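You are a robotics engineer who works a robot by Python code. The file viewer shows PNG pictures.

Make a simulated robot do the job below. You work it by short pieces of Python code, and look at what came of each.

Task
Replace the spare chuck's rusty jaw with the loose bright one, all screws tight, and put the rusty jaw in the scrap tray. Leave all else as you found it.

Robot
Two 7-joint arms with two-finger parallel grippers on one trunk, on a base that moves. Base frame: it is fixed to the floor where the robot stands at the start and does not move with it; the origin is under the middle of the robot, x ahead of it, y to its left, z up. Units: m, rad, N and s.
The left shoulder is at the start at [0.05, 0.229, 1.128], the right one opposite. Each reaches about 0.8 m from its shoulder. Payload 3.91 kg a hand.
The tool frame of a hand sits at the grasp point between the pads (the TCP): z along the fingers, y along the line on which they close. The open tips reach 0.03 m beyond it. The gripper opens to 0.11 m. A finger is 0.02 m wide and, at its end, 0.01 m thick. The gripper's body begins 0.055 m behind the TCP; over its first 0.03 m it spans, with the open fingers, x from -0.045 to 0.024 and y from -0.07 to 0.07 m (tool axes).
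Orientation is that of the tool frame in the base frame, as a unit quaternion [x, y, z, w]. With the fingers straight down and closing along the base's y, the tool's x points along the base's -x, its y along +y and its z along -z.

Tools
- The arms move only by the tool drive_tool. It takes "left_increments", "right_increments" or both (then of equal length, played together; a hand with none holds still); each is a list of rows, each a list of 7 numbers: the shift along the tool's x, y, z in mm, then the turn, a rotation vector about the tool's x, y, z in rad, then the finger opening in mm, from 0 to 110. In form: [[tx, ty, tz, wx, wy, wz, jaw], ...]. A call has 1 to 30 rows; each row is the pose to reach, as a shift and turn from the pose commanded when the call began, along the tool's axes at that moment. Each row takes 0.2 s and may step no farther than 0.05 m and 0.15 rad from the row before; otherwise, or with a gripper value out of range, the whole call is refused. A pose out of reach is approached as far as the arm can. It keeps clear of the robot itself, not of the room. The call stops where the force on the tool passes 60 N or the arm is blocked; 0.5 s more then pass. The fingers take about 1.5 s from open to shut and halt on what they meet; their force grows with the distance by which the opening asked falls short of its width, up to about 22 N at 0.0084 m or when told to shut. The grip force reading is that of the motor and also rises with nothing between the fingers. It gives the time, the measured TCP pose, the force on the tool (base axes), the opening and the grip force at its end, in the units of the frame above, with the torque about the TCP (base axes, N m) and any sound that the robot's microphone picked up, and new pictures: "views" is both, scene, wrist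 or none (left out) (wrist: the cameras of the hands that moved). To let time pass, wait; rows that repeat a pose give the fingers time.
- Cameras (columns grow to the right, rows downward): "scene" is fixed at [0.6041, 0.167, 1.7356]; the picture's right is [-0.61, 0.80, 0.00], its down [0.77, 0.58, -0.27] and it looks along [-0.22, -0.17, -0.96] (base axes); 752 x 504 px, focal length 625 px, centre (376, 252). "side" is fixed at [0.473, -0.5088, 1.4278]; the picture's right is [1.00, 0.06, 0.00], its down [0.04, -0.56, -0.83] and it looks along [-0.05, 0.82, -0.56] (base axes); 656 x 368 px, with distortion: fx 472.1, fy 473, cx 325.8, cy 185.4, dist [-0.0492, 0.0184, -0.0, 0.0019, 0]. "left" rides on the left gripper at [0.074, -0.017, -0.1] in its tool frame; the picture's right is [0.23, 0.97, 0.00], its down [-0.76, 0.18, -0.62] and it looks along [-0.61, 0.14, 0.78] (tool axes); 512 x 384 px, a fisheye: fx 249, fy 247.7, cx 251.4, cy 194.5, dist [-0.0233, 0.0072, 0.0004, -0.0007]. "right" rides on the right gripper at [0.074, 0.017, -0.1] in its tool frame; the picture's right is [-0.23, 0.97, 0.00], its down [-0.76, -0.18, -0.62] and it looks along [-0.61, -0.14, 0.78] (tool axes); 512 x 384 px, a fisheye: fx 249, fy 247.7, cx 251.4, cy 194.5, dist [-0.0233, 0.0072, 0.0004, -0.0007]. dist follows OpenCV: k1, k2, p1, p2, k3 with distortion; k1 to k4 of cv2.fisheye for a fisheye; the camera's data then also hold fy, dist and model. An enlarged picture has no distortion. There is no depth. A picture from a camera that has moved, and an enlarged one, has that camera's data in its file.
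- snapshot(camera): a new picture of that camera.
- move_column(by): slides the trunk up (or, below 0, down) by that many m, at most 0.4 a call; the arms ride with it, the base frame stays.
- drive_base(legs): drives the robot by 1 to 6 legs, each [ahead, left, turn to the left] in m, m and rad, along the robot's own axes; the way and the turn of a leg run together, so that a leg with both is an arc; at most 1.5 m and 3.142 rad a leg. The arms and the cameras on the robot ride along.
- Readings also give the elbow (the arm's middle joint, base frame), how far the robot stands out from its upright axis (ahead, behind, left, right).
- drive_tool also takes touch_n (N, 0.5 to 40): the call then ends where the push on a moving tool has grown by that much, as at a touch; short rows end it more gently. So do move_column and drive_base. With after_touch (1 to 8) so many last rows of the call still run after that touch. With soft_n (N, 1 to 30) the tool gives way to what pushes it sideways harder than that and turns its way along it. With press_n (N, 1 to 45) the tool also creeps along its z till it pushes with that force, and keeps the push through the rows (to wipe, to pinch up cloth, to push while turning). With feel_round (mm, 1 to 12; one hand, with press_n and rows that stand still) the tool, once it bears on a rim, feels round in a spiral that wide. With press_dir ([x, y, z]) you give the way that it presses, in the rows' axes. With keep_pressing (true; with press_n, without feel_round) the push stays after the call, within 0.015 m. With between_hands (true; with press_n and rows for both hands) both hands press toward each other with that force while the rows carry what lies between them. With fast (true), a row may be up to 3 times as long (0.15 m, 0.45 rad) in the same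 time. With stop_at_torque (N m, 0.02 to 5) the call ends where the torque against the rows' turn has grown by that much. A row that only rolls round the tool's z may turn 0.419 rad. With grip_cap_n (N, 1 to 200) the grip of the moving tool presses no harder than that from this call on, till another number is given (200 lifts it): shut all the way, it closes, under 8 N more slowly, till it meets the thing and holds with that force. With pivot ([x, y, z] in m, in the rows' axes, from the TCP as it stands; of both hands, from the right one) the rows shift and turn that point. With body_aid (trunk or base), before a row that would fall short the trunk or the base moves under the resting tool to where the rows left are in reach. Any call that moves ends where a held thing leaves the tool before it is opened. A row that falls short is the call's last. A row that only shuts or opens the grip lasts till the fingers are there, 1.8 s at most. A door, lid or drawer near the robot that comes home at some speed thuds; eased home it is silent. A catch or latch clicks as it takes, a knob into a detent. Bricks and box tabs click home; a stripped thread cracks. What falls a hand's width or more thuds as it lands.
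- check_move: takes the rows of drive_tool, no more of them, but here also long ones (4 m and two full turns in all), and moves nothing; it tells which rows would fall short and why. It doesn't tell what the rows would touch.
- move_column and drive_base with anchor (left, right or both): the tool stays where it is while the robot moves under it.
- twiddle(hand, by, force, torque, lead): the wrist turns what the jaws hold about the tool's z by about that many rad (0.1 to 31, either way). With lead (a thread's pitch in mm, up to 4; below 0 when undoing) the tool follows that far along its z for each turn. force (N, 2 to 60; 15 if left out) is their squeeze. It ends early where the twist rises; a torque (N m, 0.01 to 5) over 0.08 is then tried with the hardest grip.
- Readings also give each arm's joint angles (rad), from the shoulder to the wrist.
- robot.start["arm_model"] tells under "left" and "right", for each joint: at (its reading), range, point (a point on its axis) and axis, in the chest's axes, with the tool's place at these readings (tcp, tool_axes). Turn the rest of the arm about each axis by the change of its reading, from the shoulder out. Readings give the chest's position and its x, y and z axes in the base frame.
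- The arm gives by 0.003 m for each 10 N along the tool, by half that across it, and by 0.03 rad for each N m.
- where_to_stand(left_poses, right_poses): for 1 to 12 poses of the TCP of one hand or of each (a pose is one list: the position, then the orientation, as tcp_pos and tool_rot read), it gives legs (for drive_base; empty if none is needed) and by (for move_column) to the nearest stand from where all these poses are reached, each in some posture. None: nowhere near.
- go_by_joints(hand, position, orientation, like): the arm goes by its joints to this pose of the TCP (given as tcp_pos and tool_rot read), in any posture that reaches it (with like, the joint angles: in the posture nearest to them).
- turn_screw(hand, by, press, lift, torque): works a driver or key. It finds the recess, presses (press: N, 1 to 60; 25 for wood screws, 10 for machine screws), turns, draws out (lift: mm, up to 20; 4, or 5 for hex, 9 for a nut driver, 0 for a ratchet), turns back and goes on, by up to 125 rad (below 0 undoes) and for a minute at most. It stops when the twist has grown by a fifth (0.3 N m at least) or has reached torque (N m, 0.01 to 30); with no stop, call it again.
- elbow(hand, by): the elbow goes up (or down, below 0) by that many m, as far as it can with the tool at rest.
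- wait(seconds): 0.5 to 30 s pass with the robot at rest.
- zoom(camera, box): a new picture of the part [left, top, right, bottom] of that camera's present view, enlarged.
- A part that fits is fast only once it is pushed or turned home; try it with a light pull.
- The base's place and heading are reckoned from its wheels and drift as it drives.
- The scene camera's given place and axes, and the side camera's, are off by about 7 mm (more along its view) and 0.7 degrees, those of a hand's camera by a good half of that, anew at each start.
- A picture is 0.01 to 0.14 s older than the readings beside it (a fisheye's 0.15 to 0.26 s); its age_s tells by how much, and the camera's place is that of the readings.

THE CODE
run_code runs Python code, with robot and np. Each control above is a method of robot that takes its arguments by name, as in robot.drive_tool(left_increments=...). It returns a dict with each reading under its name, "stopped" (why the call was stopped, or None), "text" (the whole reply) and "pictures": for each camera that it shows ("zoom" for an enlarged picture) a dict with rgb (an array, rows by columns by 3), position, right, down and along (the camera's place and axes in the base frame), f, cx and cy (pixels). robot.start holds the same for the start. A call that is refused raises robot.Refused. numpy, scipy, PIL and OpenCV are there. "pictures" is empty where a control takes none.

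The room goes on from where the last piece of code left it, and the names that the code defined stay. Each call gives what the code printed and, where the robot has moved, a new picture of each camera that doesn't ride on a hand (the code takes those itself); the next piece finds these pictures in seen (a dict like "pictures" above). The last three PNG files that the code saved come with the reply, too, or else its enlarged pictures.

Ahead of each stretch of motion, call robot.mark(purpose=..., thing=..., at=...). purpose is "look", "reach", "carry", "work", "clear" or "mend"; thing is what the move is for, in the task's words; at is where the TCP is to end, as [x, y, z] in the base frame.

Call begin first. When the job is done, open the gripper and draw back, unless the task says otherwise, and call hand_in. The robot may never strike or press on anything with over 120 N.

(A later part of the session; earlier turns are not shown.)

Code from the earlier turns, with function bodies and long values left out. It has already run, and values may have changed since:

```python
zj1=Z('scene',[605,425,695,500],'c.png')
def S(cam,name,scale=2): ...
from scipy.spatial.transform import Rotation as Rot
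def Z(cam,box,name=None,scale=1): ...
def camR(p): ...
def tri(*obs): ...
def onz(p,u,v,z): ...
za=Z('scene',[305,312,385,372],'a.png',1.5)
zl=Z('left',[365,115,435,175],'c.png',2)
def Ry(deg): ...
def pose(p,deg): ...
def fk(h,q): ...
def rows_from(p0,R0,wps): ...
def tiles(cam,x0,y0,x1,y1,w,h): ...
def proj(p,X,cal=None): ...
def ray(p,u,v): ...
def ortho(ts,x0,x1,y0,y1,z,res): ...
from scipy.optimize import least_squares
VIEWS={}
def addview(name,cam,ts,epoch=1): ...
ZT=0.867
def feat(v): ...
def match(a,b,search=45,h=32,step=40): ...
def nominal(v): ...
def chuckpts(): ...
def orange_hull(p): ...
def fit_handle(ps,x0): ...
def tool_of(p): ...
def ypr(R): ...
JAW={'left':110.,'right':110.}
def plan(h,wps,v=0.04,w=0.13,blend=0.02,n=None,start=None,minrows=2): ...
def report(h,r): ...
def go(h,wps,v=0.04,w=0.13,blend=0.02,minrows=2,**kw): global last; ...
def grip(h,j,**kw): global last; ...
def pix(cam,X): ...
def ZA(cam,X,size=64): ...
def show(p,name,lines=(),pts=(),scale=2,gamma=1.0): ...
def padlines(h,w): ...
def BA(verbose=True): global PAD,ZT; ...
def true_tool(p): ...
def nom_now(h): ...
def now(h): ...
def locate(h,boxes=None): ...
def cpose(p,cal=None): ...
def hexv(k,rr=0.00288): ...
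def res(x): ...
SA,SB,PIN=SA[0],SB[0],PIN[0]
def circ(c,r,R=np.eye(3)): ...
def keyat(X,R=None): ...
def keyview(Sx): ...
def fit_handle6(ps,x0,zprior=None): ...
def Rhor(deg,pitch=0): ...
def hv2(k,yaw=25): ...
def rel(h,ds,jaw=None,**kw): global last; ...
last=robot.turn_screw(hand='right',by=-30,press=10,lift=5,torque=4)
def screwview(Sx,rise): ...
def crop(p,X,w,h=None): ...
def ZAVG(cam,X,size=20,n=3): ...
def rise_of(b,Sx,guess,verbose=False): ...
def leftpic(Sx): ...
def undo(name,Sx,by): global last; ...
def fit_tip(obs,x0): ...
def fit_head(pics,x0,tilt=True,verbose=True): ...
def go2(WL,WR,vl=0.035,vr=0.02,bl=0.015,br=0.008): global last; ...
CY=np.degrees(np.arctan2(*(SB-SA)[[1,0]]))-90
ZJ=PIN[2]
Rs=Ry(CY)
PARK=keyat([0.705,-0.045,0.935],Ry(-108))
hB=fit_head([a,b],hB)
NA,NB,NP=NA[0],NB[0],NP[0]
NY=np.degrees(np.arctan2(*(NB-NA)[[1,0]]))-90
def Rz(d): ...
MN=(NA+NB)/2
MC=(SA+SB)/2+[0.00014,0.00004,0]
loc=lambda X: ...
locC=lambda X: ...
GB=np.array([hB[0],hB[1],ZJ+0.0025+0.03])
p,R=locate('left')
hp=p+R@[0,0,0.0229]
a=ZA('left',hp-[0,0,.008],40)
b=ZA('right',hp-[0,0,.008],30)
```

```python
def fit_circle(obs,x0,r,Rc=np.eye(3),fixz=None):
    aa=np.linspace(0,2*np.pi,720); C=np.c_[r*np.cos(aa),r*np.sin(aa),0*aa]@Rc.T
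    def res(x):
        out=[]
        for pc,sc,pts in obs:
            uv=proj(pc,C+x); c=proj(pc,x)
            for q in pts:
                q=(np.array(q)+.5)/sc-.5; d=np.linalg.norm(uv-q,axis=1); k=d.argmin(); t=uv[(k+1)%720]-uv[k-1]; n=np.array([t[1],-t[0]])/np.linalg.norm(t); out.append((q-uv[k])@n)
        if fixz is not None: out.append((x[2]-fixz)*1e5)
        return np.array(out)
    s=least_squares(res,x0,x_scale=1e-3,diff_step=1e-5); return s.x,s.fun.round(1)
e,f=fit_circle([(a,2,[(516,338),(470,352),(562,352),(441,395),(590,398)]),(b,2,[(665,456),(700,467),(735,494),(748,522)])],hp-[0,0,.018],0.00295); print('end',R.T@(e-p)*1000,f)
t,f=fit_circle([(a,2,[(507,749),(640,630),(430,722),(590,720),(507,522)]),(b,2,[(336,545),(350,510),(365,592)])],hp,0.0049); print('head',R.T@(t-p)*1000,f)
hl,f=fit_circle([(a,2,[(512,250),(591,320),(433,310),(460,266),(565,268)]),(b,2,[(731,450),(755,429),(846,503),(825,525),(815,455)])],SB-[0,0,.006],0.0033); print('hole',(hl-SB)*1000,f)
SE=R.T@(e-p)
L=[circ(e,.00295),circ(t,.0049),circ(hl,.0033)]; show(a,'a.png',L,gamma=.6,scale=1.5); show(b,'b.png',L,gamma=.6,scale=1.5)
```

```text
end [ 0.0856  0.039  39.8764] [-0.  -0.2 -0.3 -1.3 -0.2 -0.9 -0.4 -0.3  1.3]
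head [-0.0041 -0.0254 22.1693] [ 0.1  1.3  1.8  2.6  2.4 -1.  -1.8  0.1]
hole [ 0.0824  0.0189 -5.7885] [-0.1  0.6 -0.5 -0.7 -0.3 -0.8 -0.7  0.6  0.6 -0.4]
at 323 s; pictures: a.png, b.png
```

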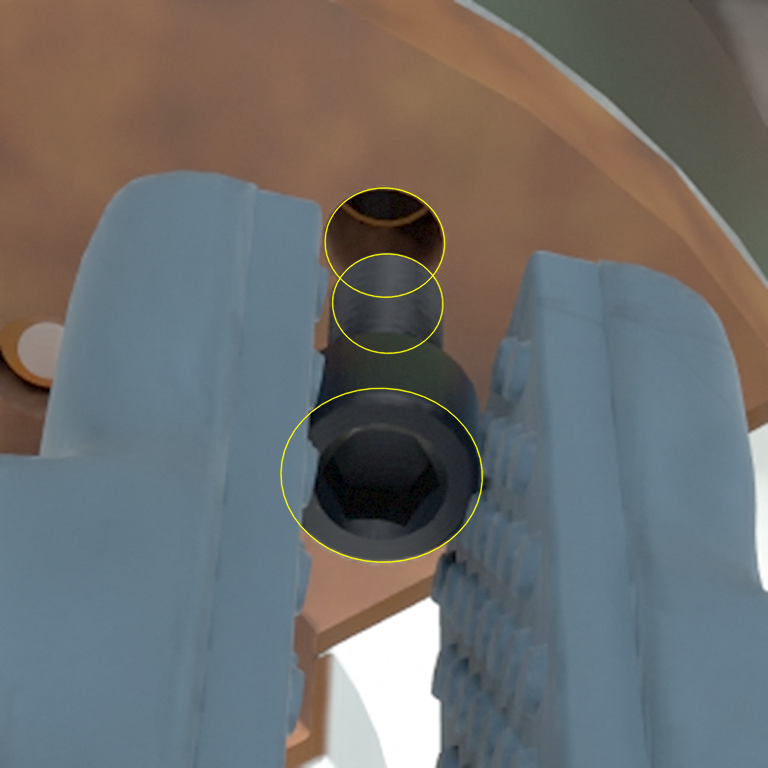

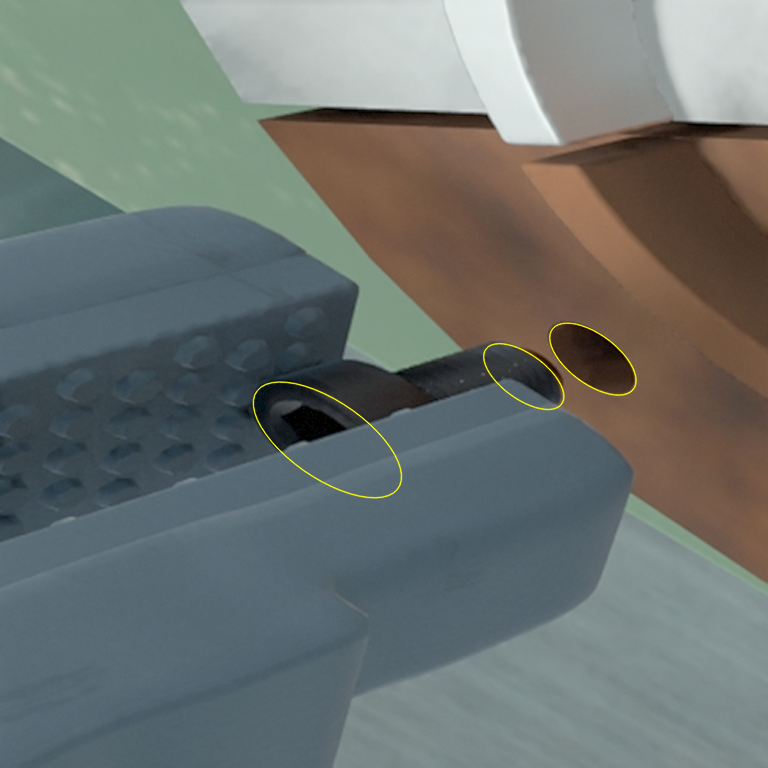

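```python
Rn=Ry(NY)
def at(X,R,tp,j=0): return (np.array(X)-R@tp,R,j)
p,R=now('left')
go('left',[(p+[-0.002,0.004,0.014],Rs,0),at(NB+[0.006,-0.015,0.035],Rn,SE),at(NB+[0,0,0.005],Rn,SE)],v=0.03,blend=0.008)
def holeview(H):
    p,R=locate('left'); e=p+R@SE; print('end-hole',((e-H)*1000).round(2))
    a=ZA('left',H,40); show(a,'a.png',[circ(e,.00295),circ(H,.0033)],gamma=.7,scale=1.5); return (e-H)*1000
d=holeview(NB)
```

```text
left t 327.3 stop None | pos [0.3931 0.5003 0.9168] rpy [ 0.12  0.31 26.05] F [0.4, -0.1, -0.6] T [0.01, 0.01, -0.03] w 0.0091 gf 22.1 q [1.227, 1.653, -1.682, 2.386, -1.89, 1.248, -1.904]
    ["left joints allow a turn about the tool's z of: [1.047, -4.887]"]
locate left n 121 rms 1.09 true [0.3937 0.4984 0.9211] [ 0.08  0.29 26.11] true-nom [ 1.7 -2.5  3.4] [-0.05  0.02  0.02]
end-hole [-1.55 -1.11 11.49]
at 327 s; pictures: scene, side, a.png
```

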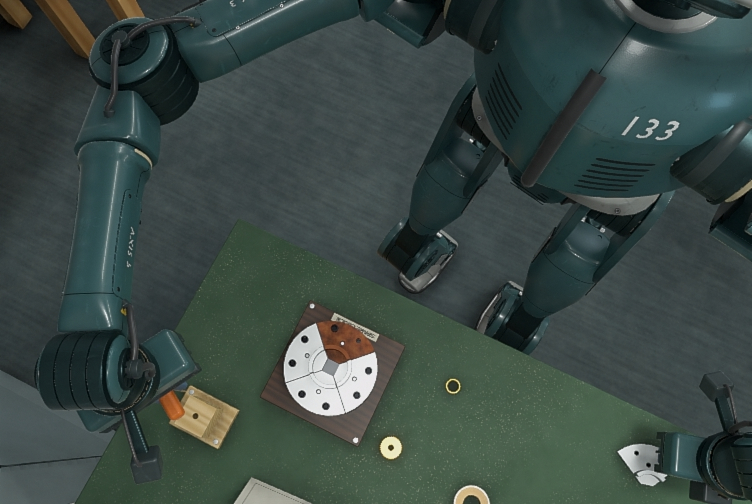

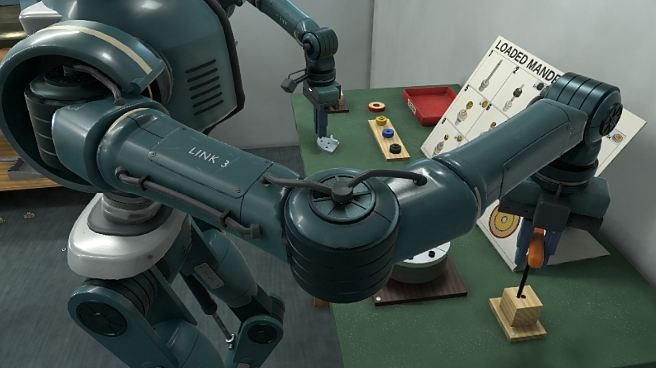

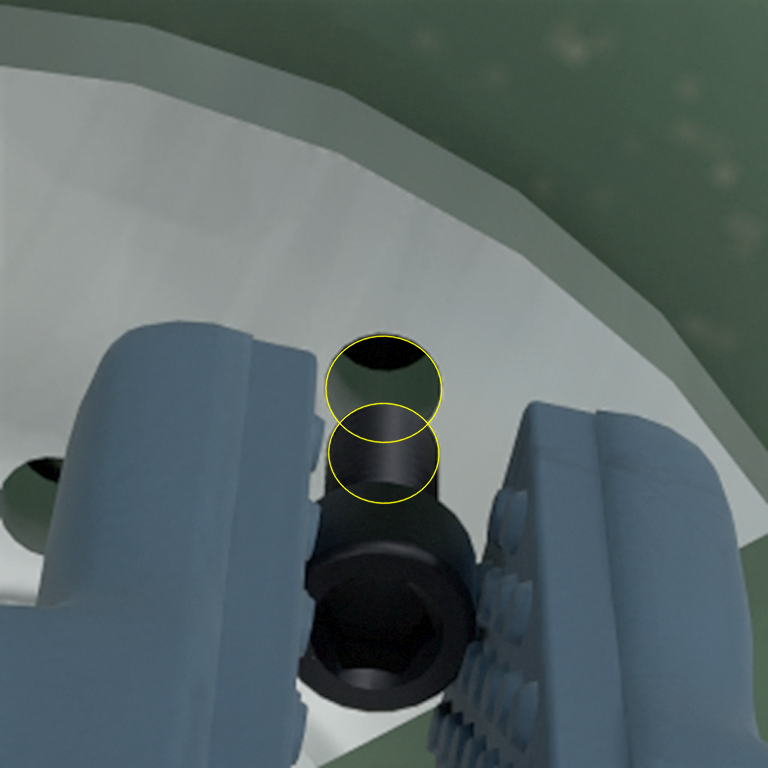

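```python
rel('left',[(-d[0]*.6,-d[1]*.6,-3),(-d[0],-d[1],-7),(-d[0],-d[1],-d[2]+2.8)])
d=holeview(NB); p,R=now('left')
b=ZA('side',NB,20); show(b,'b.png',[circ(p+R@SE,.00295),circ(NB,.0033),circ(NA,.0033)]+padlines('left',0.0105),gamma=.7,scale=2)
```

```text
left t 328.4 stop None | pos [0.3976 0.5    0.9113] rpy [ 0.16  0.16 26.01] F [0.3, 0.4, 0.5] T [0.0, 0.0, 0.01] w 0.0091 gf 22.1 q [1.208, 1.634, -1.696, 2.361, -1.913, 1.222, -1.899]
    ["left joints allow a turn about the tool's z of: [1.047, -4.887]"]
locate left n 95 rms 0.9 true [0.3948 0.5005 0.9088] [ 0.12  0.23 26.14] true-nom [-1.  -2.1  0.9] [-0.09  0.1   0.15]
end-hole [-0.41  1.01 -0.87]
at 328 s; pictures: scene, side, a.png, b.png
```

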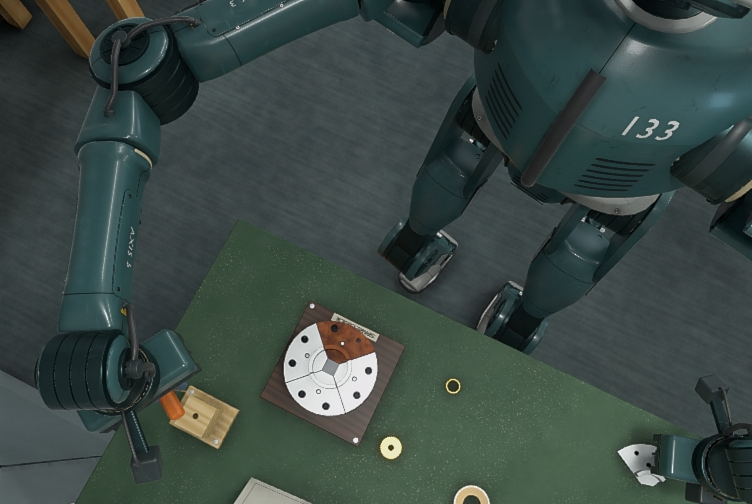

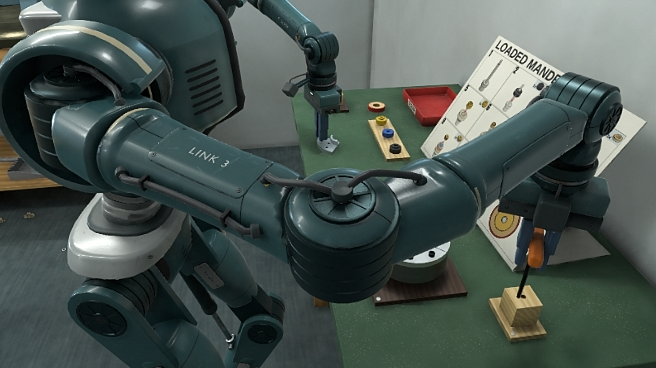

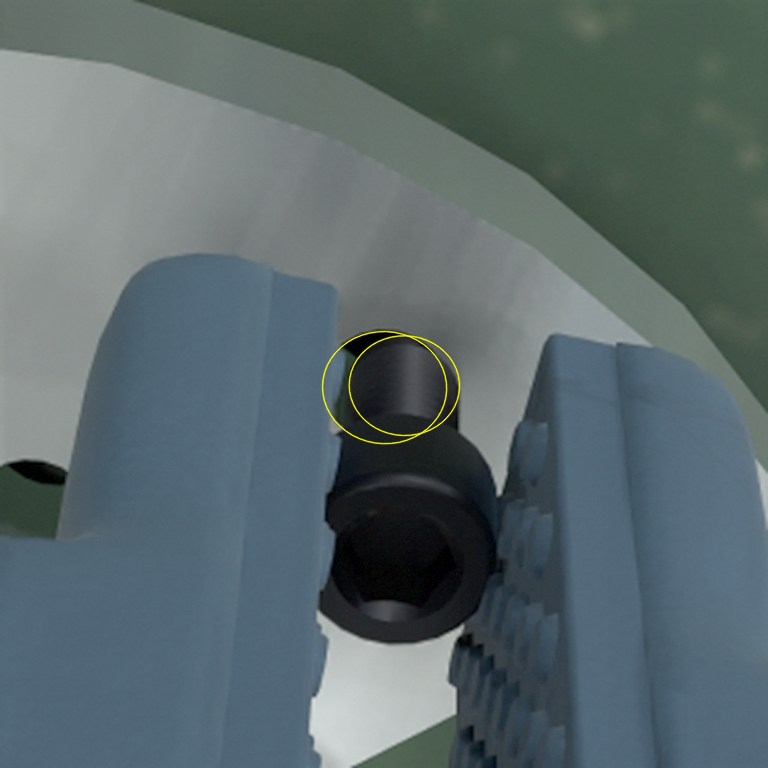

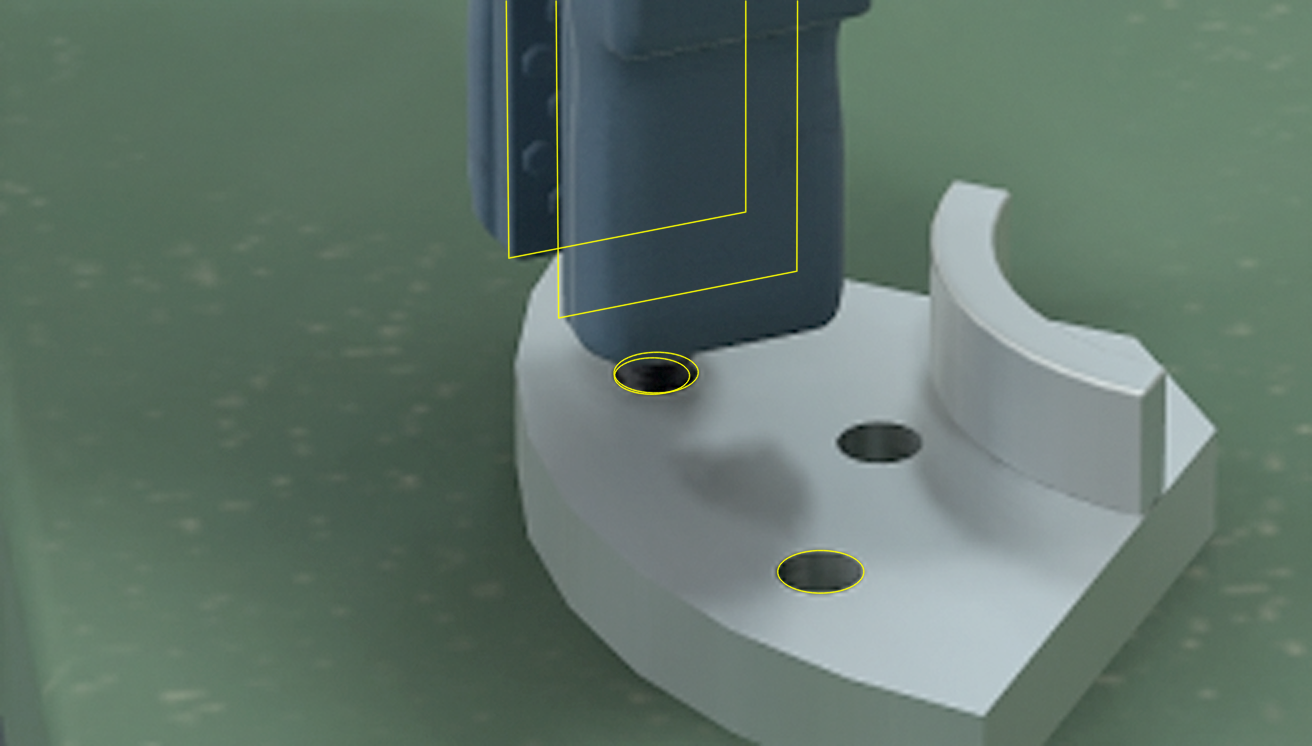

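```python
rel('left',[(0.4,-0.9,0),(0.4,-1.0,-1.5),(0.4,-1.0,-4),(0.4,-1.0,-5.5),(0.4,-1.0,-5.8)],touch_n=3)
d=holeview(NB)
```

```text
left t 329.7 stop None | pos [0.3939 0.4995 0.9011] rpy [ 0.01  0.37 26.24] F [0.7, 0.9, 0.1] T [0.0, -0.01, 0.02] w 0.0091 gf 22.0 q [1.194, 1.62, -1.705, 2.353, -1.93, 1.208, -1.888]
    ["left joints allow a turn about the tool's z of: [1.047, -4.887]"]
locate left n 86 rms 1.19 true [0.3956 0.4997 0.9028] [ 0.11  0.33 26.11] true-nom [ 0.7 -1.8  2.6] [0.02 0.06 0.02]
end-hole [ 0.32  0.23 -6.86]
at 330 s; pictures: scene, side, a.png
```

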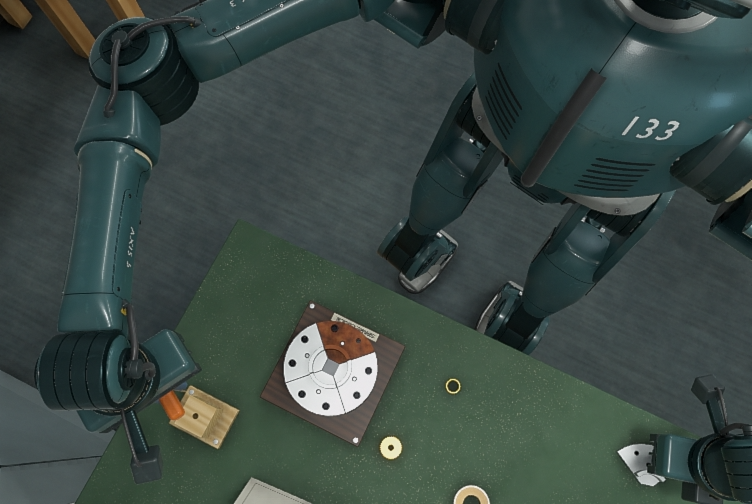

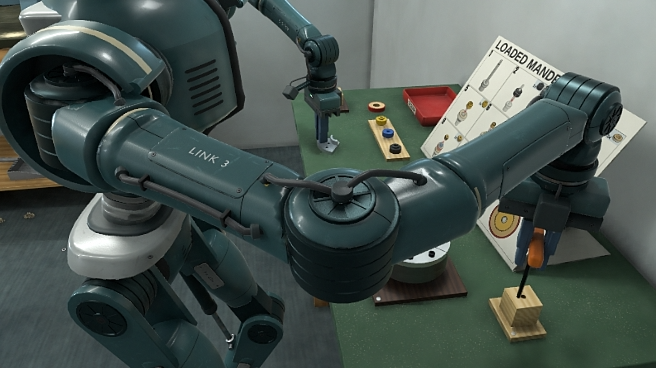

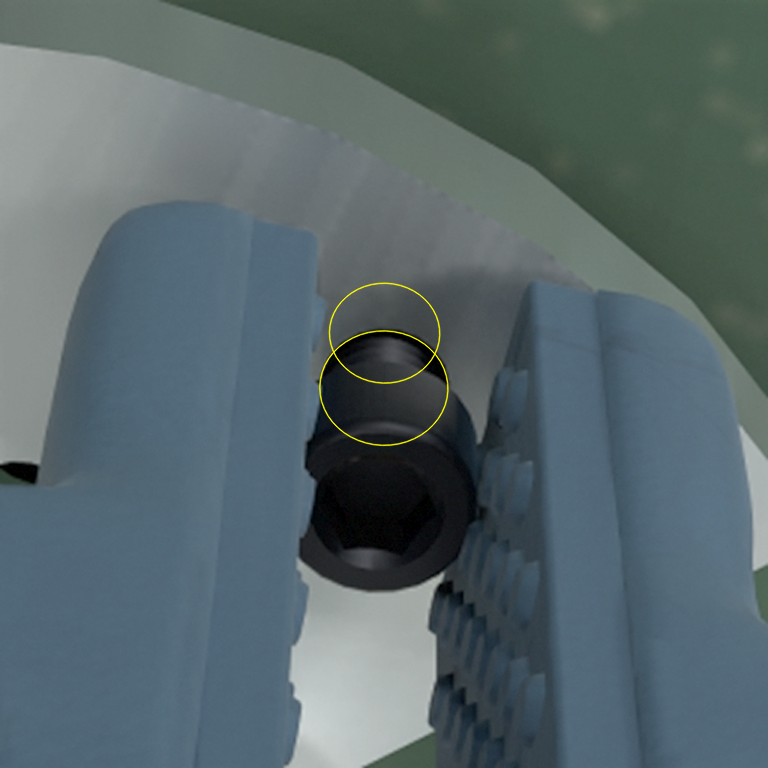

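```python
_plan=plan
def plan(h,wps,v=0.04,w=0.13,blend=0.02,n=None,start=None,minrows=2):
    r=np.array(_plan(h,wps,v,w,blend,None if n is None else n-1,start,minrows))
    prev=r[-2]; r=np.r_[r[:-1],[prev+0.88*(r[-1]-prev)],r[-1:]]; r[-2,6]=r[-1,6]; return r.tolist()
locate('right'); hA=fit_head([ZA('scene',SA,40),ZA('right',SA,30)],SA+[0,0,.004]); print((hA-SA)*1000)
robot.mark(purpose='clear',thing='second screw',at=list(map(float,NB+[0,0,0.07])))
p,R=grip('left',17); p,R=locate('left')
GA=np.array([hA[0],hA[1],ZJ+0.0025+0.03])
robot.mark(purpose='reach',thing='first screw of the rusty jaw',at=list(map(float,GA)))
go('left',[(p+[0,0,0.035],R,17),(GA+[-0.008,0.03,0.04],Rs,20),(GA+[0,0,0.016],Rs,20)],v=0.04,blend=0.008)
p,R=locate('left'); a=ZA('left',SA,60); show(a,'a.png',gamma=.6,scale=1)
show(ZA('scene',MN,50),'b.png',scale=1)
```

```text
locate right n 226 rms 0.51 true [ 0.7057 -0.0439  1.0286] [  -0.06   -0.04 -108.09] true-nom [-0.8  0.6 -0.8] [ 0.04 -0.14 -0.13]
head fit n [61, 64] med 0.034
[-0.0562 -0.1608  4.3512]
left t 330.3 stop None | pos [0.3956 0.4996 0.9028] rpy [ 0.11  0.34 26.1 ] F [0.0, 0.5, 0.9] T [0.01, 0.03, 0.01] w 0.017 gf 0.0 q [1.194, 1.62, -1.705, 2.353, -1.93, 1.208, -1.888]
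    ["left joints allow a turn about the tool's z of: [1.047, -4.887]"]
locate left n 91 rms 1.05 true [0.3952 0.4994 0.902 ] [ 0.14  0.32 26.13] true-nom [ 0.2 -2.   1.8] [0.05 0.03 0.05]
left t 333.9 stop None | pos [0.5288 0.054  0.9797] rpy [ 0.07 -0.12 11.69] F [0.5, -0.7, 0.4] T [0.01, 0.04, 0.01] w 0.0201 gf 0.0 q [1.443, -0.009, -1.569, 1.517, -1.7, 1.567, -1.415]
    ["left joints allow a turn about the tool's z of: [1.571, -4.538]"]
locate left n 389 rms 0.44 true [0.5288 0.0542 0.9776] [ 0.04 -0.2  11.59] true-nom [ 0.2 -1.8 -0.3] [ 0.01 -0.03 -0.05]
at 334 s; pictures: scene, side, a.png, b.png
```

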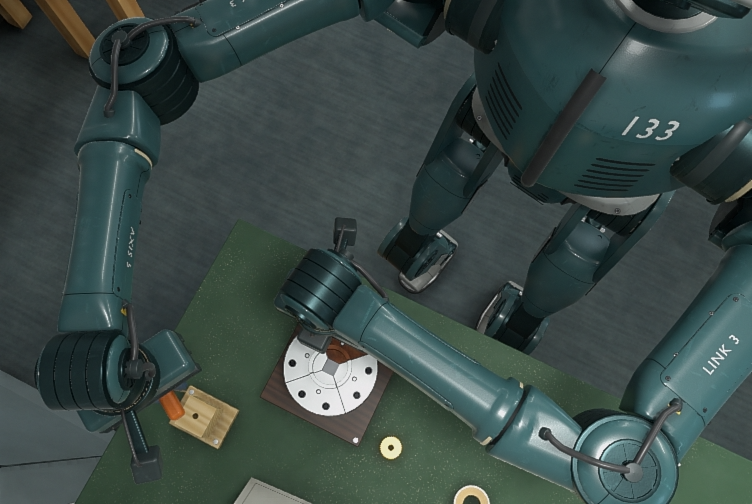

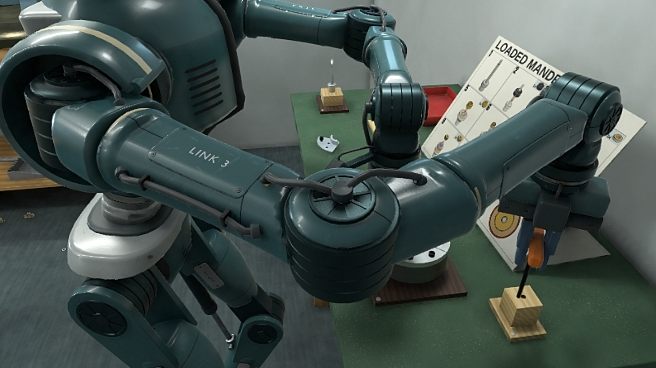

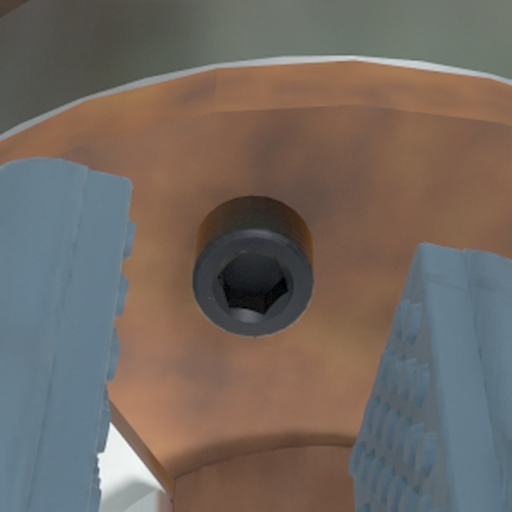

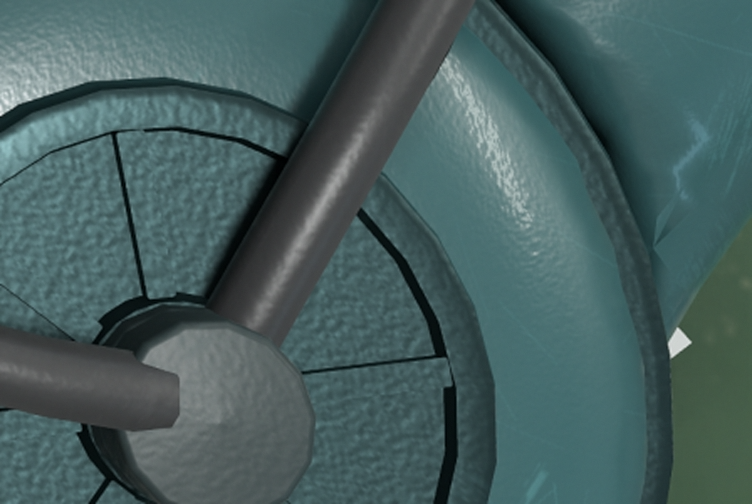

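```python
go('left',[(GA,Rs,17)],v=0.012)
p,R=locate('left'); e=R.T@(hA-p)*1000; print('head top in tool',e)
assert abs(e[1])<1.0 and abs(e[0])<2
grip('left',0); p,R=locate('left'); assert 0.008<last['left_grip_width']<0.0105
robot.mark(purpose='carry',thing="first screw (into the bright jaw's hole)",at=list(map(float,NA+[0,0,0.033])))
rel('left',[(0,0,2),(0,0,6),(0,0,11),(0,0,15),(0,0,16)],touch_n=6)
p,R=locate('left'); locate('right')
hp=p+R@[0,0,0.0225]; a=ZA('left',hp-[0,0,.008],40); b=ZA('right',hp-[0,0,.008],30)
show(a,'a.png',gamma=.6); show(b,'b.png',gamma=.6)
c=ZA('side',NP,20); show(c,'c.png',[circ(NP,.0033),circ(NA,.0033)],gamma=.7,scale=1.5)
```

```text
left t 335.0 stop None | pos [0.5304 0.0551 0.9614] rpy [-0.03 -0.27 11.52] F [0.3, -0.2, -0.1] T [0.04, 0.01, 0.04] w 0.0172 gf 0.1 q [1.421, -0.007, -1.592, 1.506, -1.723, 1.541, -1.426]
    ["left joints allow a turn about the tool's z of: [1.571, -4.538]"]
locate left n 353 rms 0.48 true [0.5302 0.0558 0.9637] [-0.03 -0.26 11.61] true-nom [ 0.  -1.1  2. ] [ 0.02 -0.02  0.05]
head top in tool [ 0.5871 -0.6558 24.176 ]
left t 335.6 stop None | pos [0.5302 0.0559 0.9637] rpy [-0.03 -0.26 11.6 ] F [-0.5, 0.5, 1.0] T [0.02, 0.0, 0.0] w 0.0092 gf 22.0 q [1.421, -0.007, -1.592, 1.506, -1.723, 1.541, -1.426]
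    ["left joints allow a turn about the tool's z of: [1.571, -4.538]"]
locate left n 342 rms 0.47 true [0.5308 0.0553 0.9621] [-0.03 -0.25 11.57] true-nom [ 0.6 -1.7  0.4] [ 0.03 -0.02  0.02]
left t 337.0 stop None | pos [0.5311 0.055  0.9781] rpy [ 0.04 -0.29 11.57] F [1.0, -0.1, 0.5] T [0.0, 0.03, -0.02] w 0.0091 gf 22.6 q [1.447, -0.005, -1.569, 1.515, -1.698, 1.566, -1.421]
    ["left joints allow a turn about the tool's z of: [1.571, -4.538]"]
locate left n 378 rms 0.44 true [0.5308 0.0553 0.9783] [-0.04 -0.26 11.59] true-nom [ 0.3 -1.5  0.6] [-0.06  0.02  0.04]
locate right n 235 rms 0.53 true [ 0.7057 -0.044   1.0286] [  -0.05   -0.05 -108.09] true-nom [-0.8  0.4 -0.8] [ 0.05 -0.15 -0.13]
at 337 s; pictures: scene, side, a.png, b.png, c.png
```

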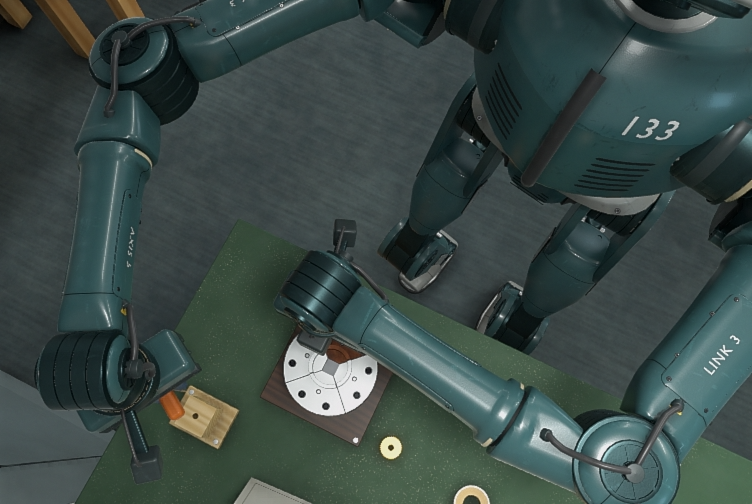

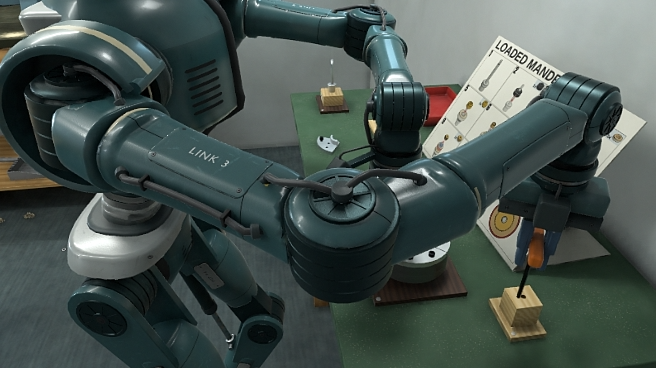

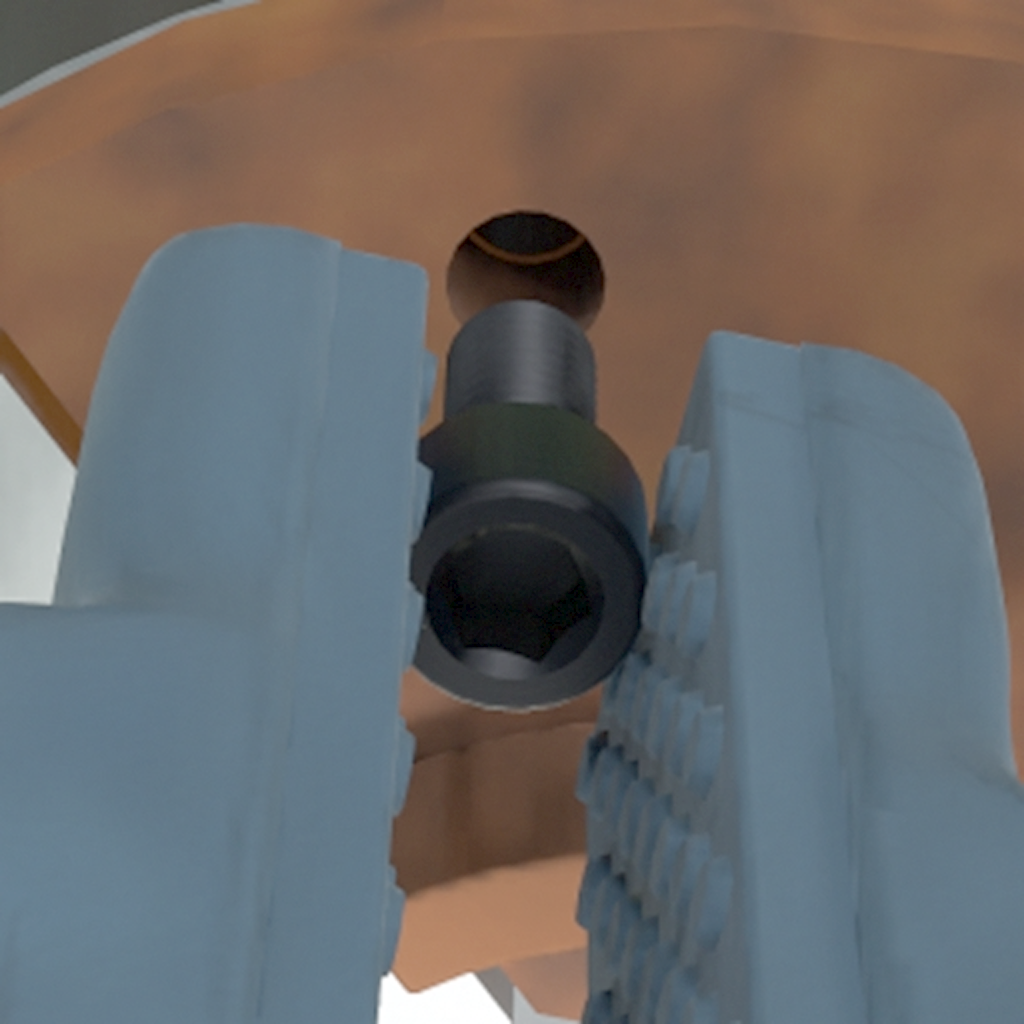

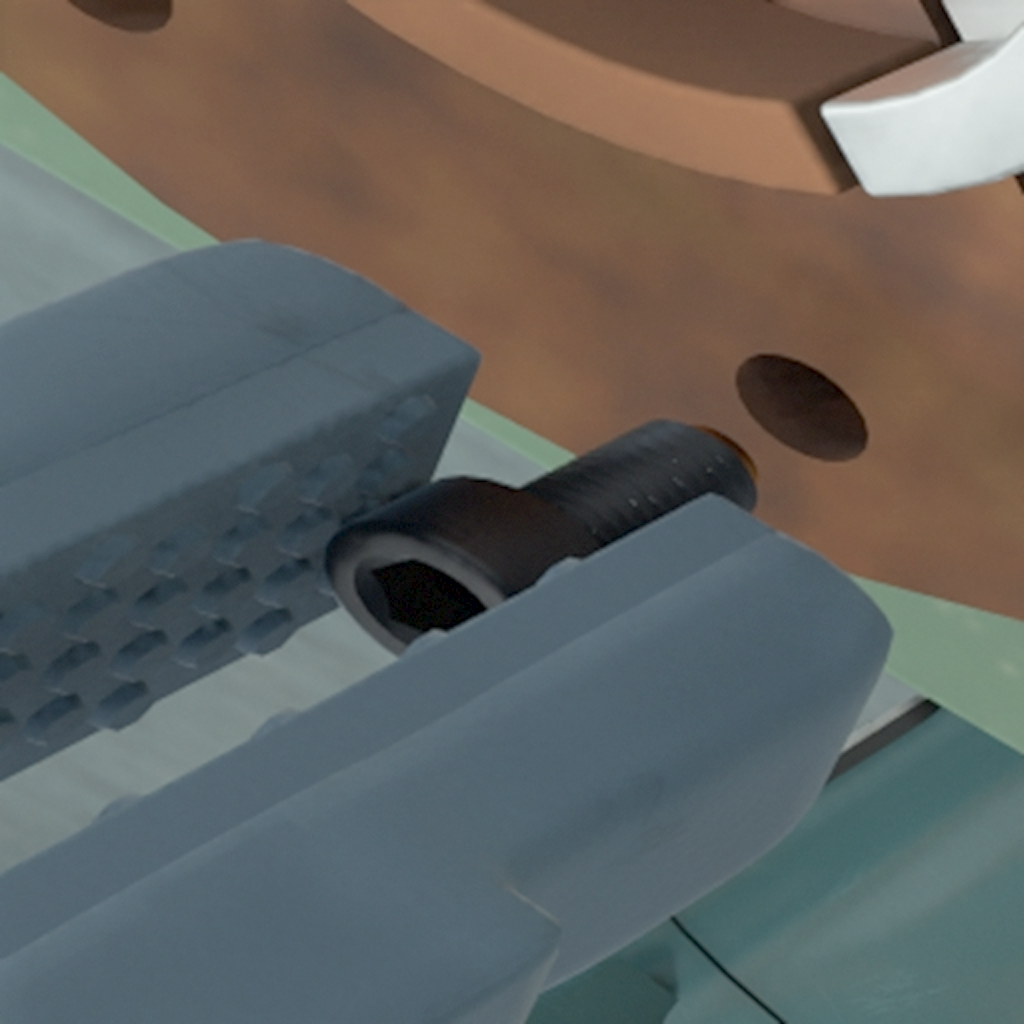

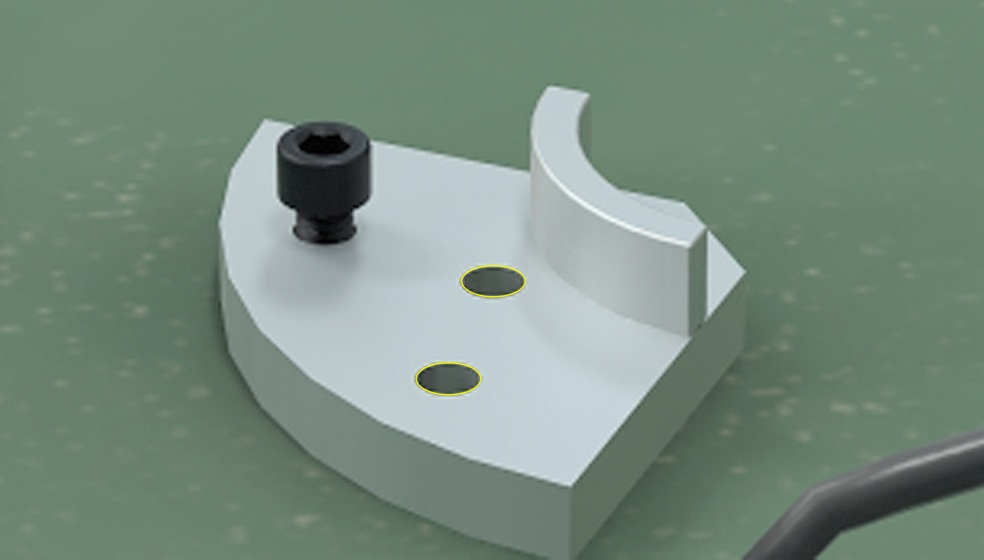

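```python
plan=_plan
e,f=fit_circle([(a,2,[(522,299),(477,314),(568,313),(447,356),(595,358)]),(b,2,[(665,420),(700,430),(738,456),(758,492)])],hp-[0,0,.018],0.00295); SE=R.T@(e-p); print('end',SE*1000,f)
go('left',[(p+[-0.002,0.004,0.014],Rs,0),at(NA+[0.006,-0.015,0.035],Rn,SE),at(NA+[0,0,0.004],Rn,SE)],v=0.03,blend=0.008)
robot.wait(seconds=0.5)
def holeview(H):
    p,R=locate('left'); e=p+R@SE; print('end-hole',((e-H)*1000).round(2))
    a=ZA('left',H,40); show(a,'a.png',[circ(e,.00295),circ(H,.0033)],gamma=.7,scale=1.5)
    b=ZA('side',H+[0,0,.005],20); show(b,'b.png',[circ(e,.00295),circ(H,.0033)]+padlines('left',0.0105),gamma=.7,scale=2); return (e-H)*1000
d=holeview(NA)
```

```text
end [ 1.164   0.0257 40.7821] [-0.2  0.3 -0.5 -1.3  0.2 -1.  -0.   0.   0.8]
left t 341.0 stop None | pos [0.4098 0.4712 0.9144] rpy [-0.05  0.37 25.73] F [0.4, 0.0, -0.4] T [0.02, 0.02, 0.01] w 0.0091 gf 22.2 q [1.223, 1.52, -1.667, 2.374, -1.904, 1.285, -1.791]
    ["left joints allow a turn about the tool's z of: [1.222, -4.712]"]
locate left n 130 rms 0.93 true [0.4092 0.4703 0.915 ] [ 0.1   0.36 25.78] true-nom [-0.3 -2.3  1. ] [0.08 0.02 0.05]
end-hole [-1.88  0.88  4.58]
at 342 s; pictures: scene, side, a.png, b.png
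```

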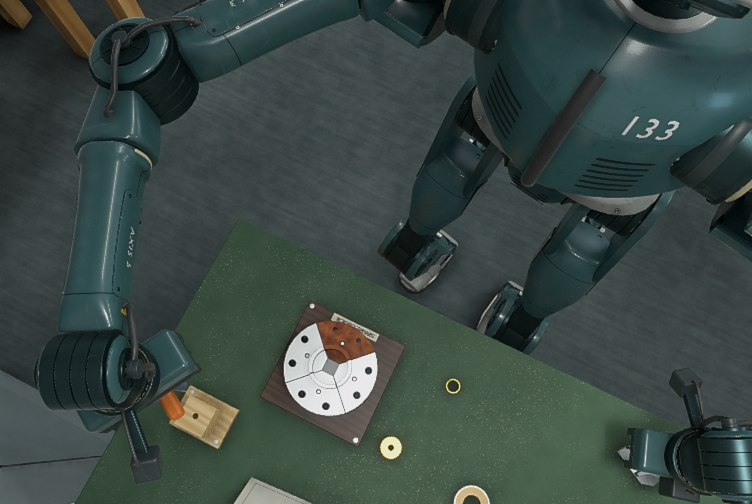

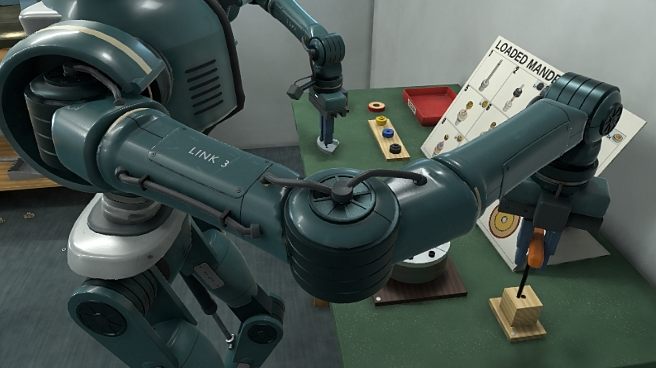

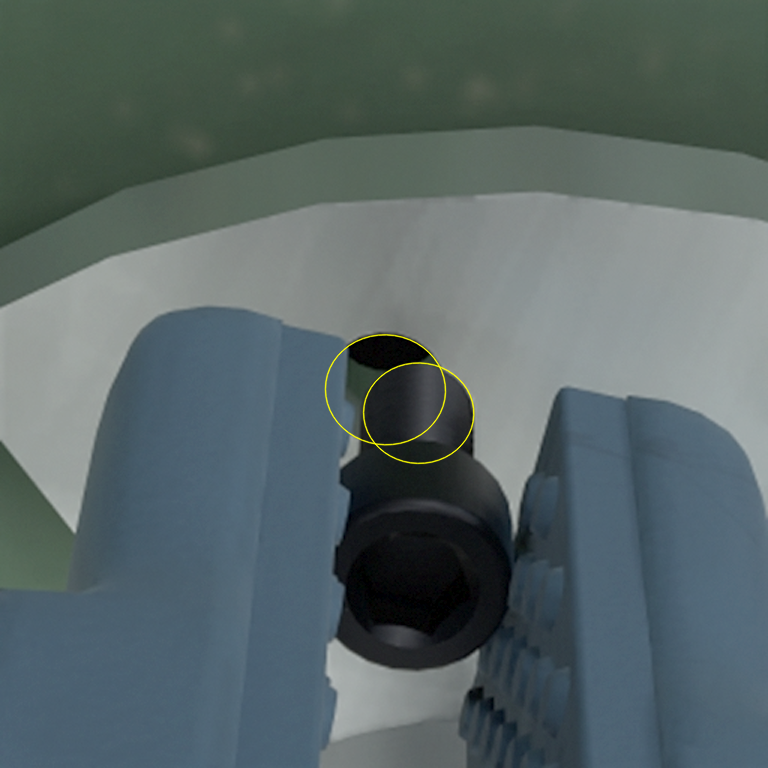

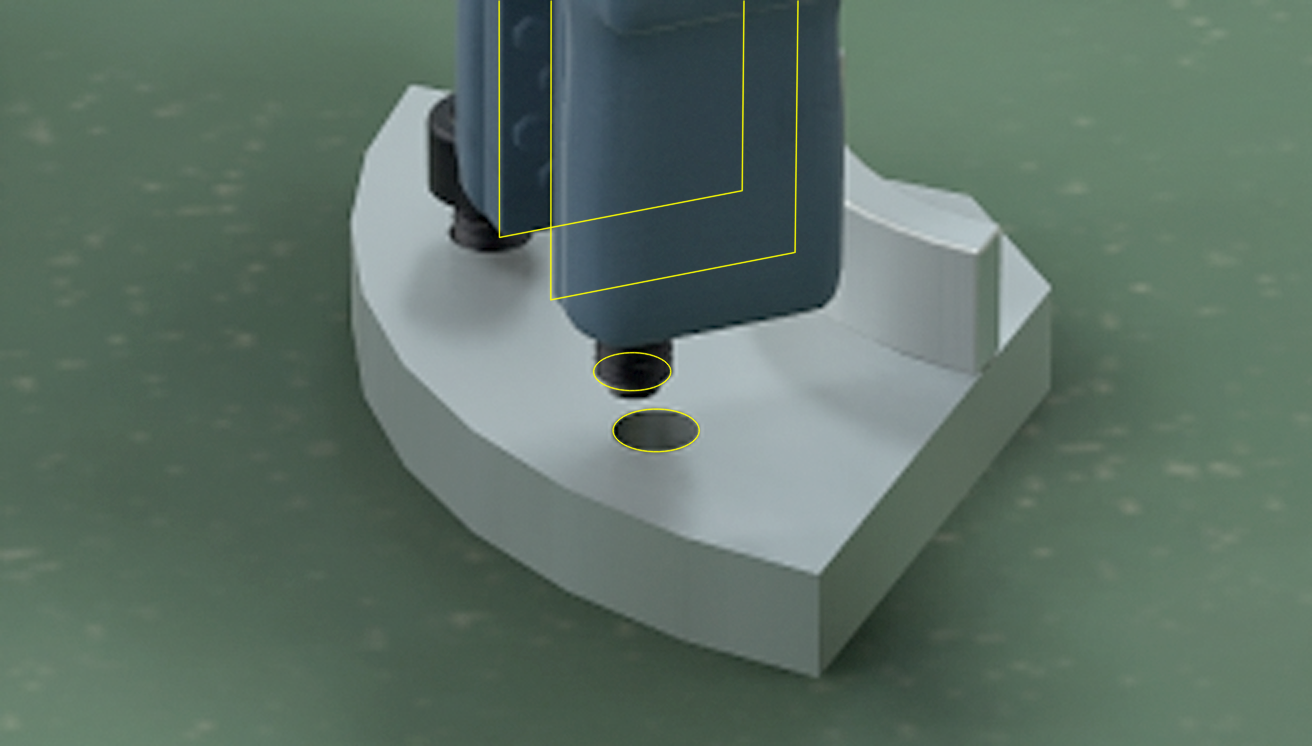

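```python
rel('left',[(-d[0]*.8,-d[1]*.8,-1),(-d[0],-d[1],-3),(-d[0],-d[1],-5.5),(-d[0],-d[1],-8.5),(-d[0],-d[1],-d[2]-6.6)],touch_n=3)
d=holeview(NA)
c=ZA('scene',PIN,60); show(c,'c.png',[circ(PIN,.0033),circ(SA-[0,0,.006],.0033),circ(SB-[0,0,.006],.0033)],gamma=.7,scale=1.5)
```

```text
left t 342.9 stop None | pos [0.4111 0.4692 0.9037] rpy [ 0.11  0.45 25.78] F [0.8, -0.1, -0.2] T [0.0, 0.02, -0.01] w 0.0091 gf 22.1 q [1.199, 1.496, -1.681, 2.353, -1.934, 1.26, -1.78]
    ["left joints allow a turn about the tool's z of: [1.222, -4.712]"]
locate left n 85 rms 1.25 true [0.4114 0.4691 0.9048] [ 0.08  0.42 25.75] true-nom [ 0.1 -2.3  2. ] [ 0.05 -0.    0.02]
end-hole [ 0.3  -0.36 -5.66]
at 343 s; pictures: scene, side, a.png, b.png, c.png
```

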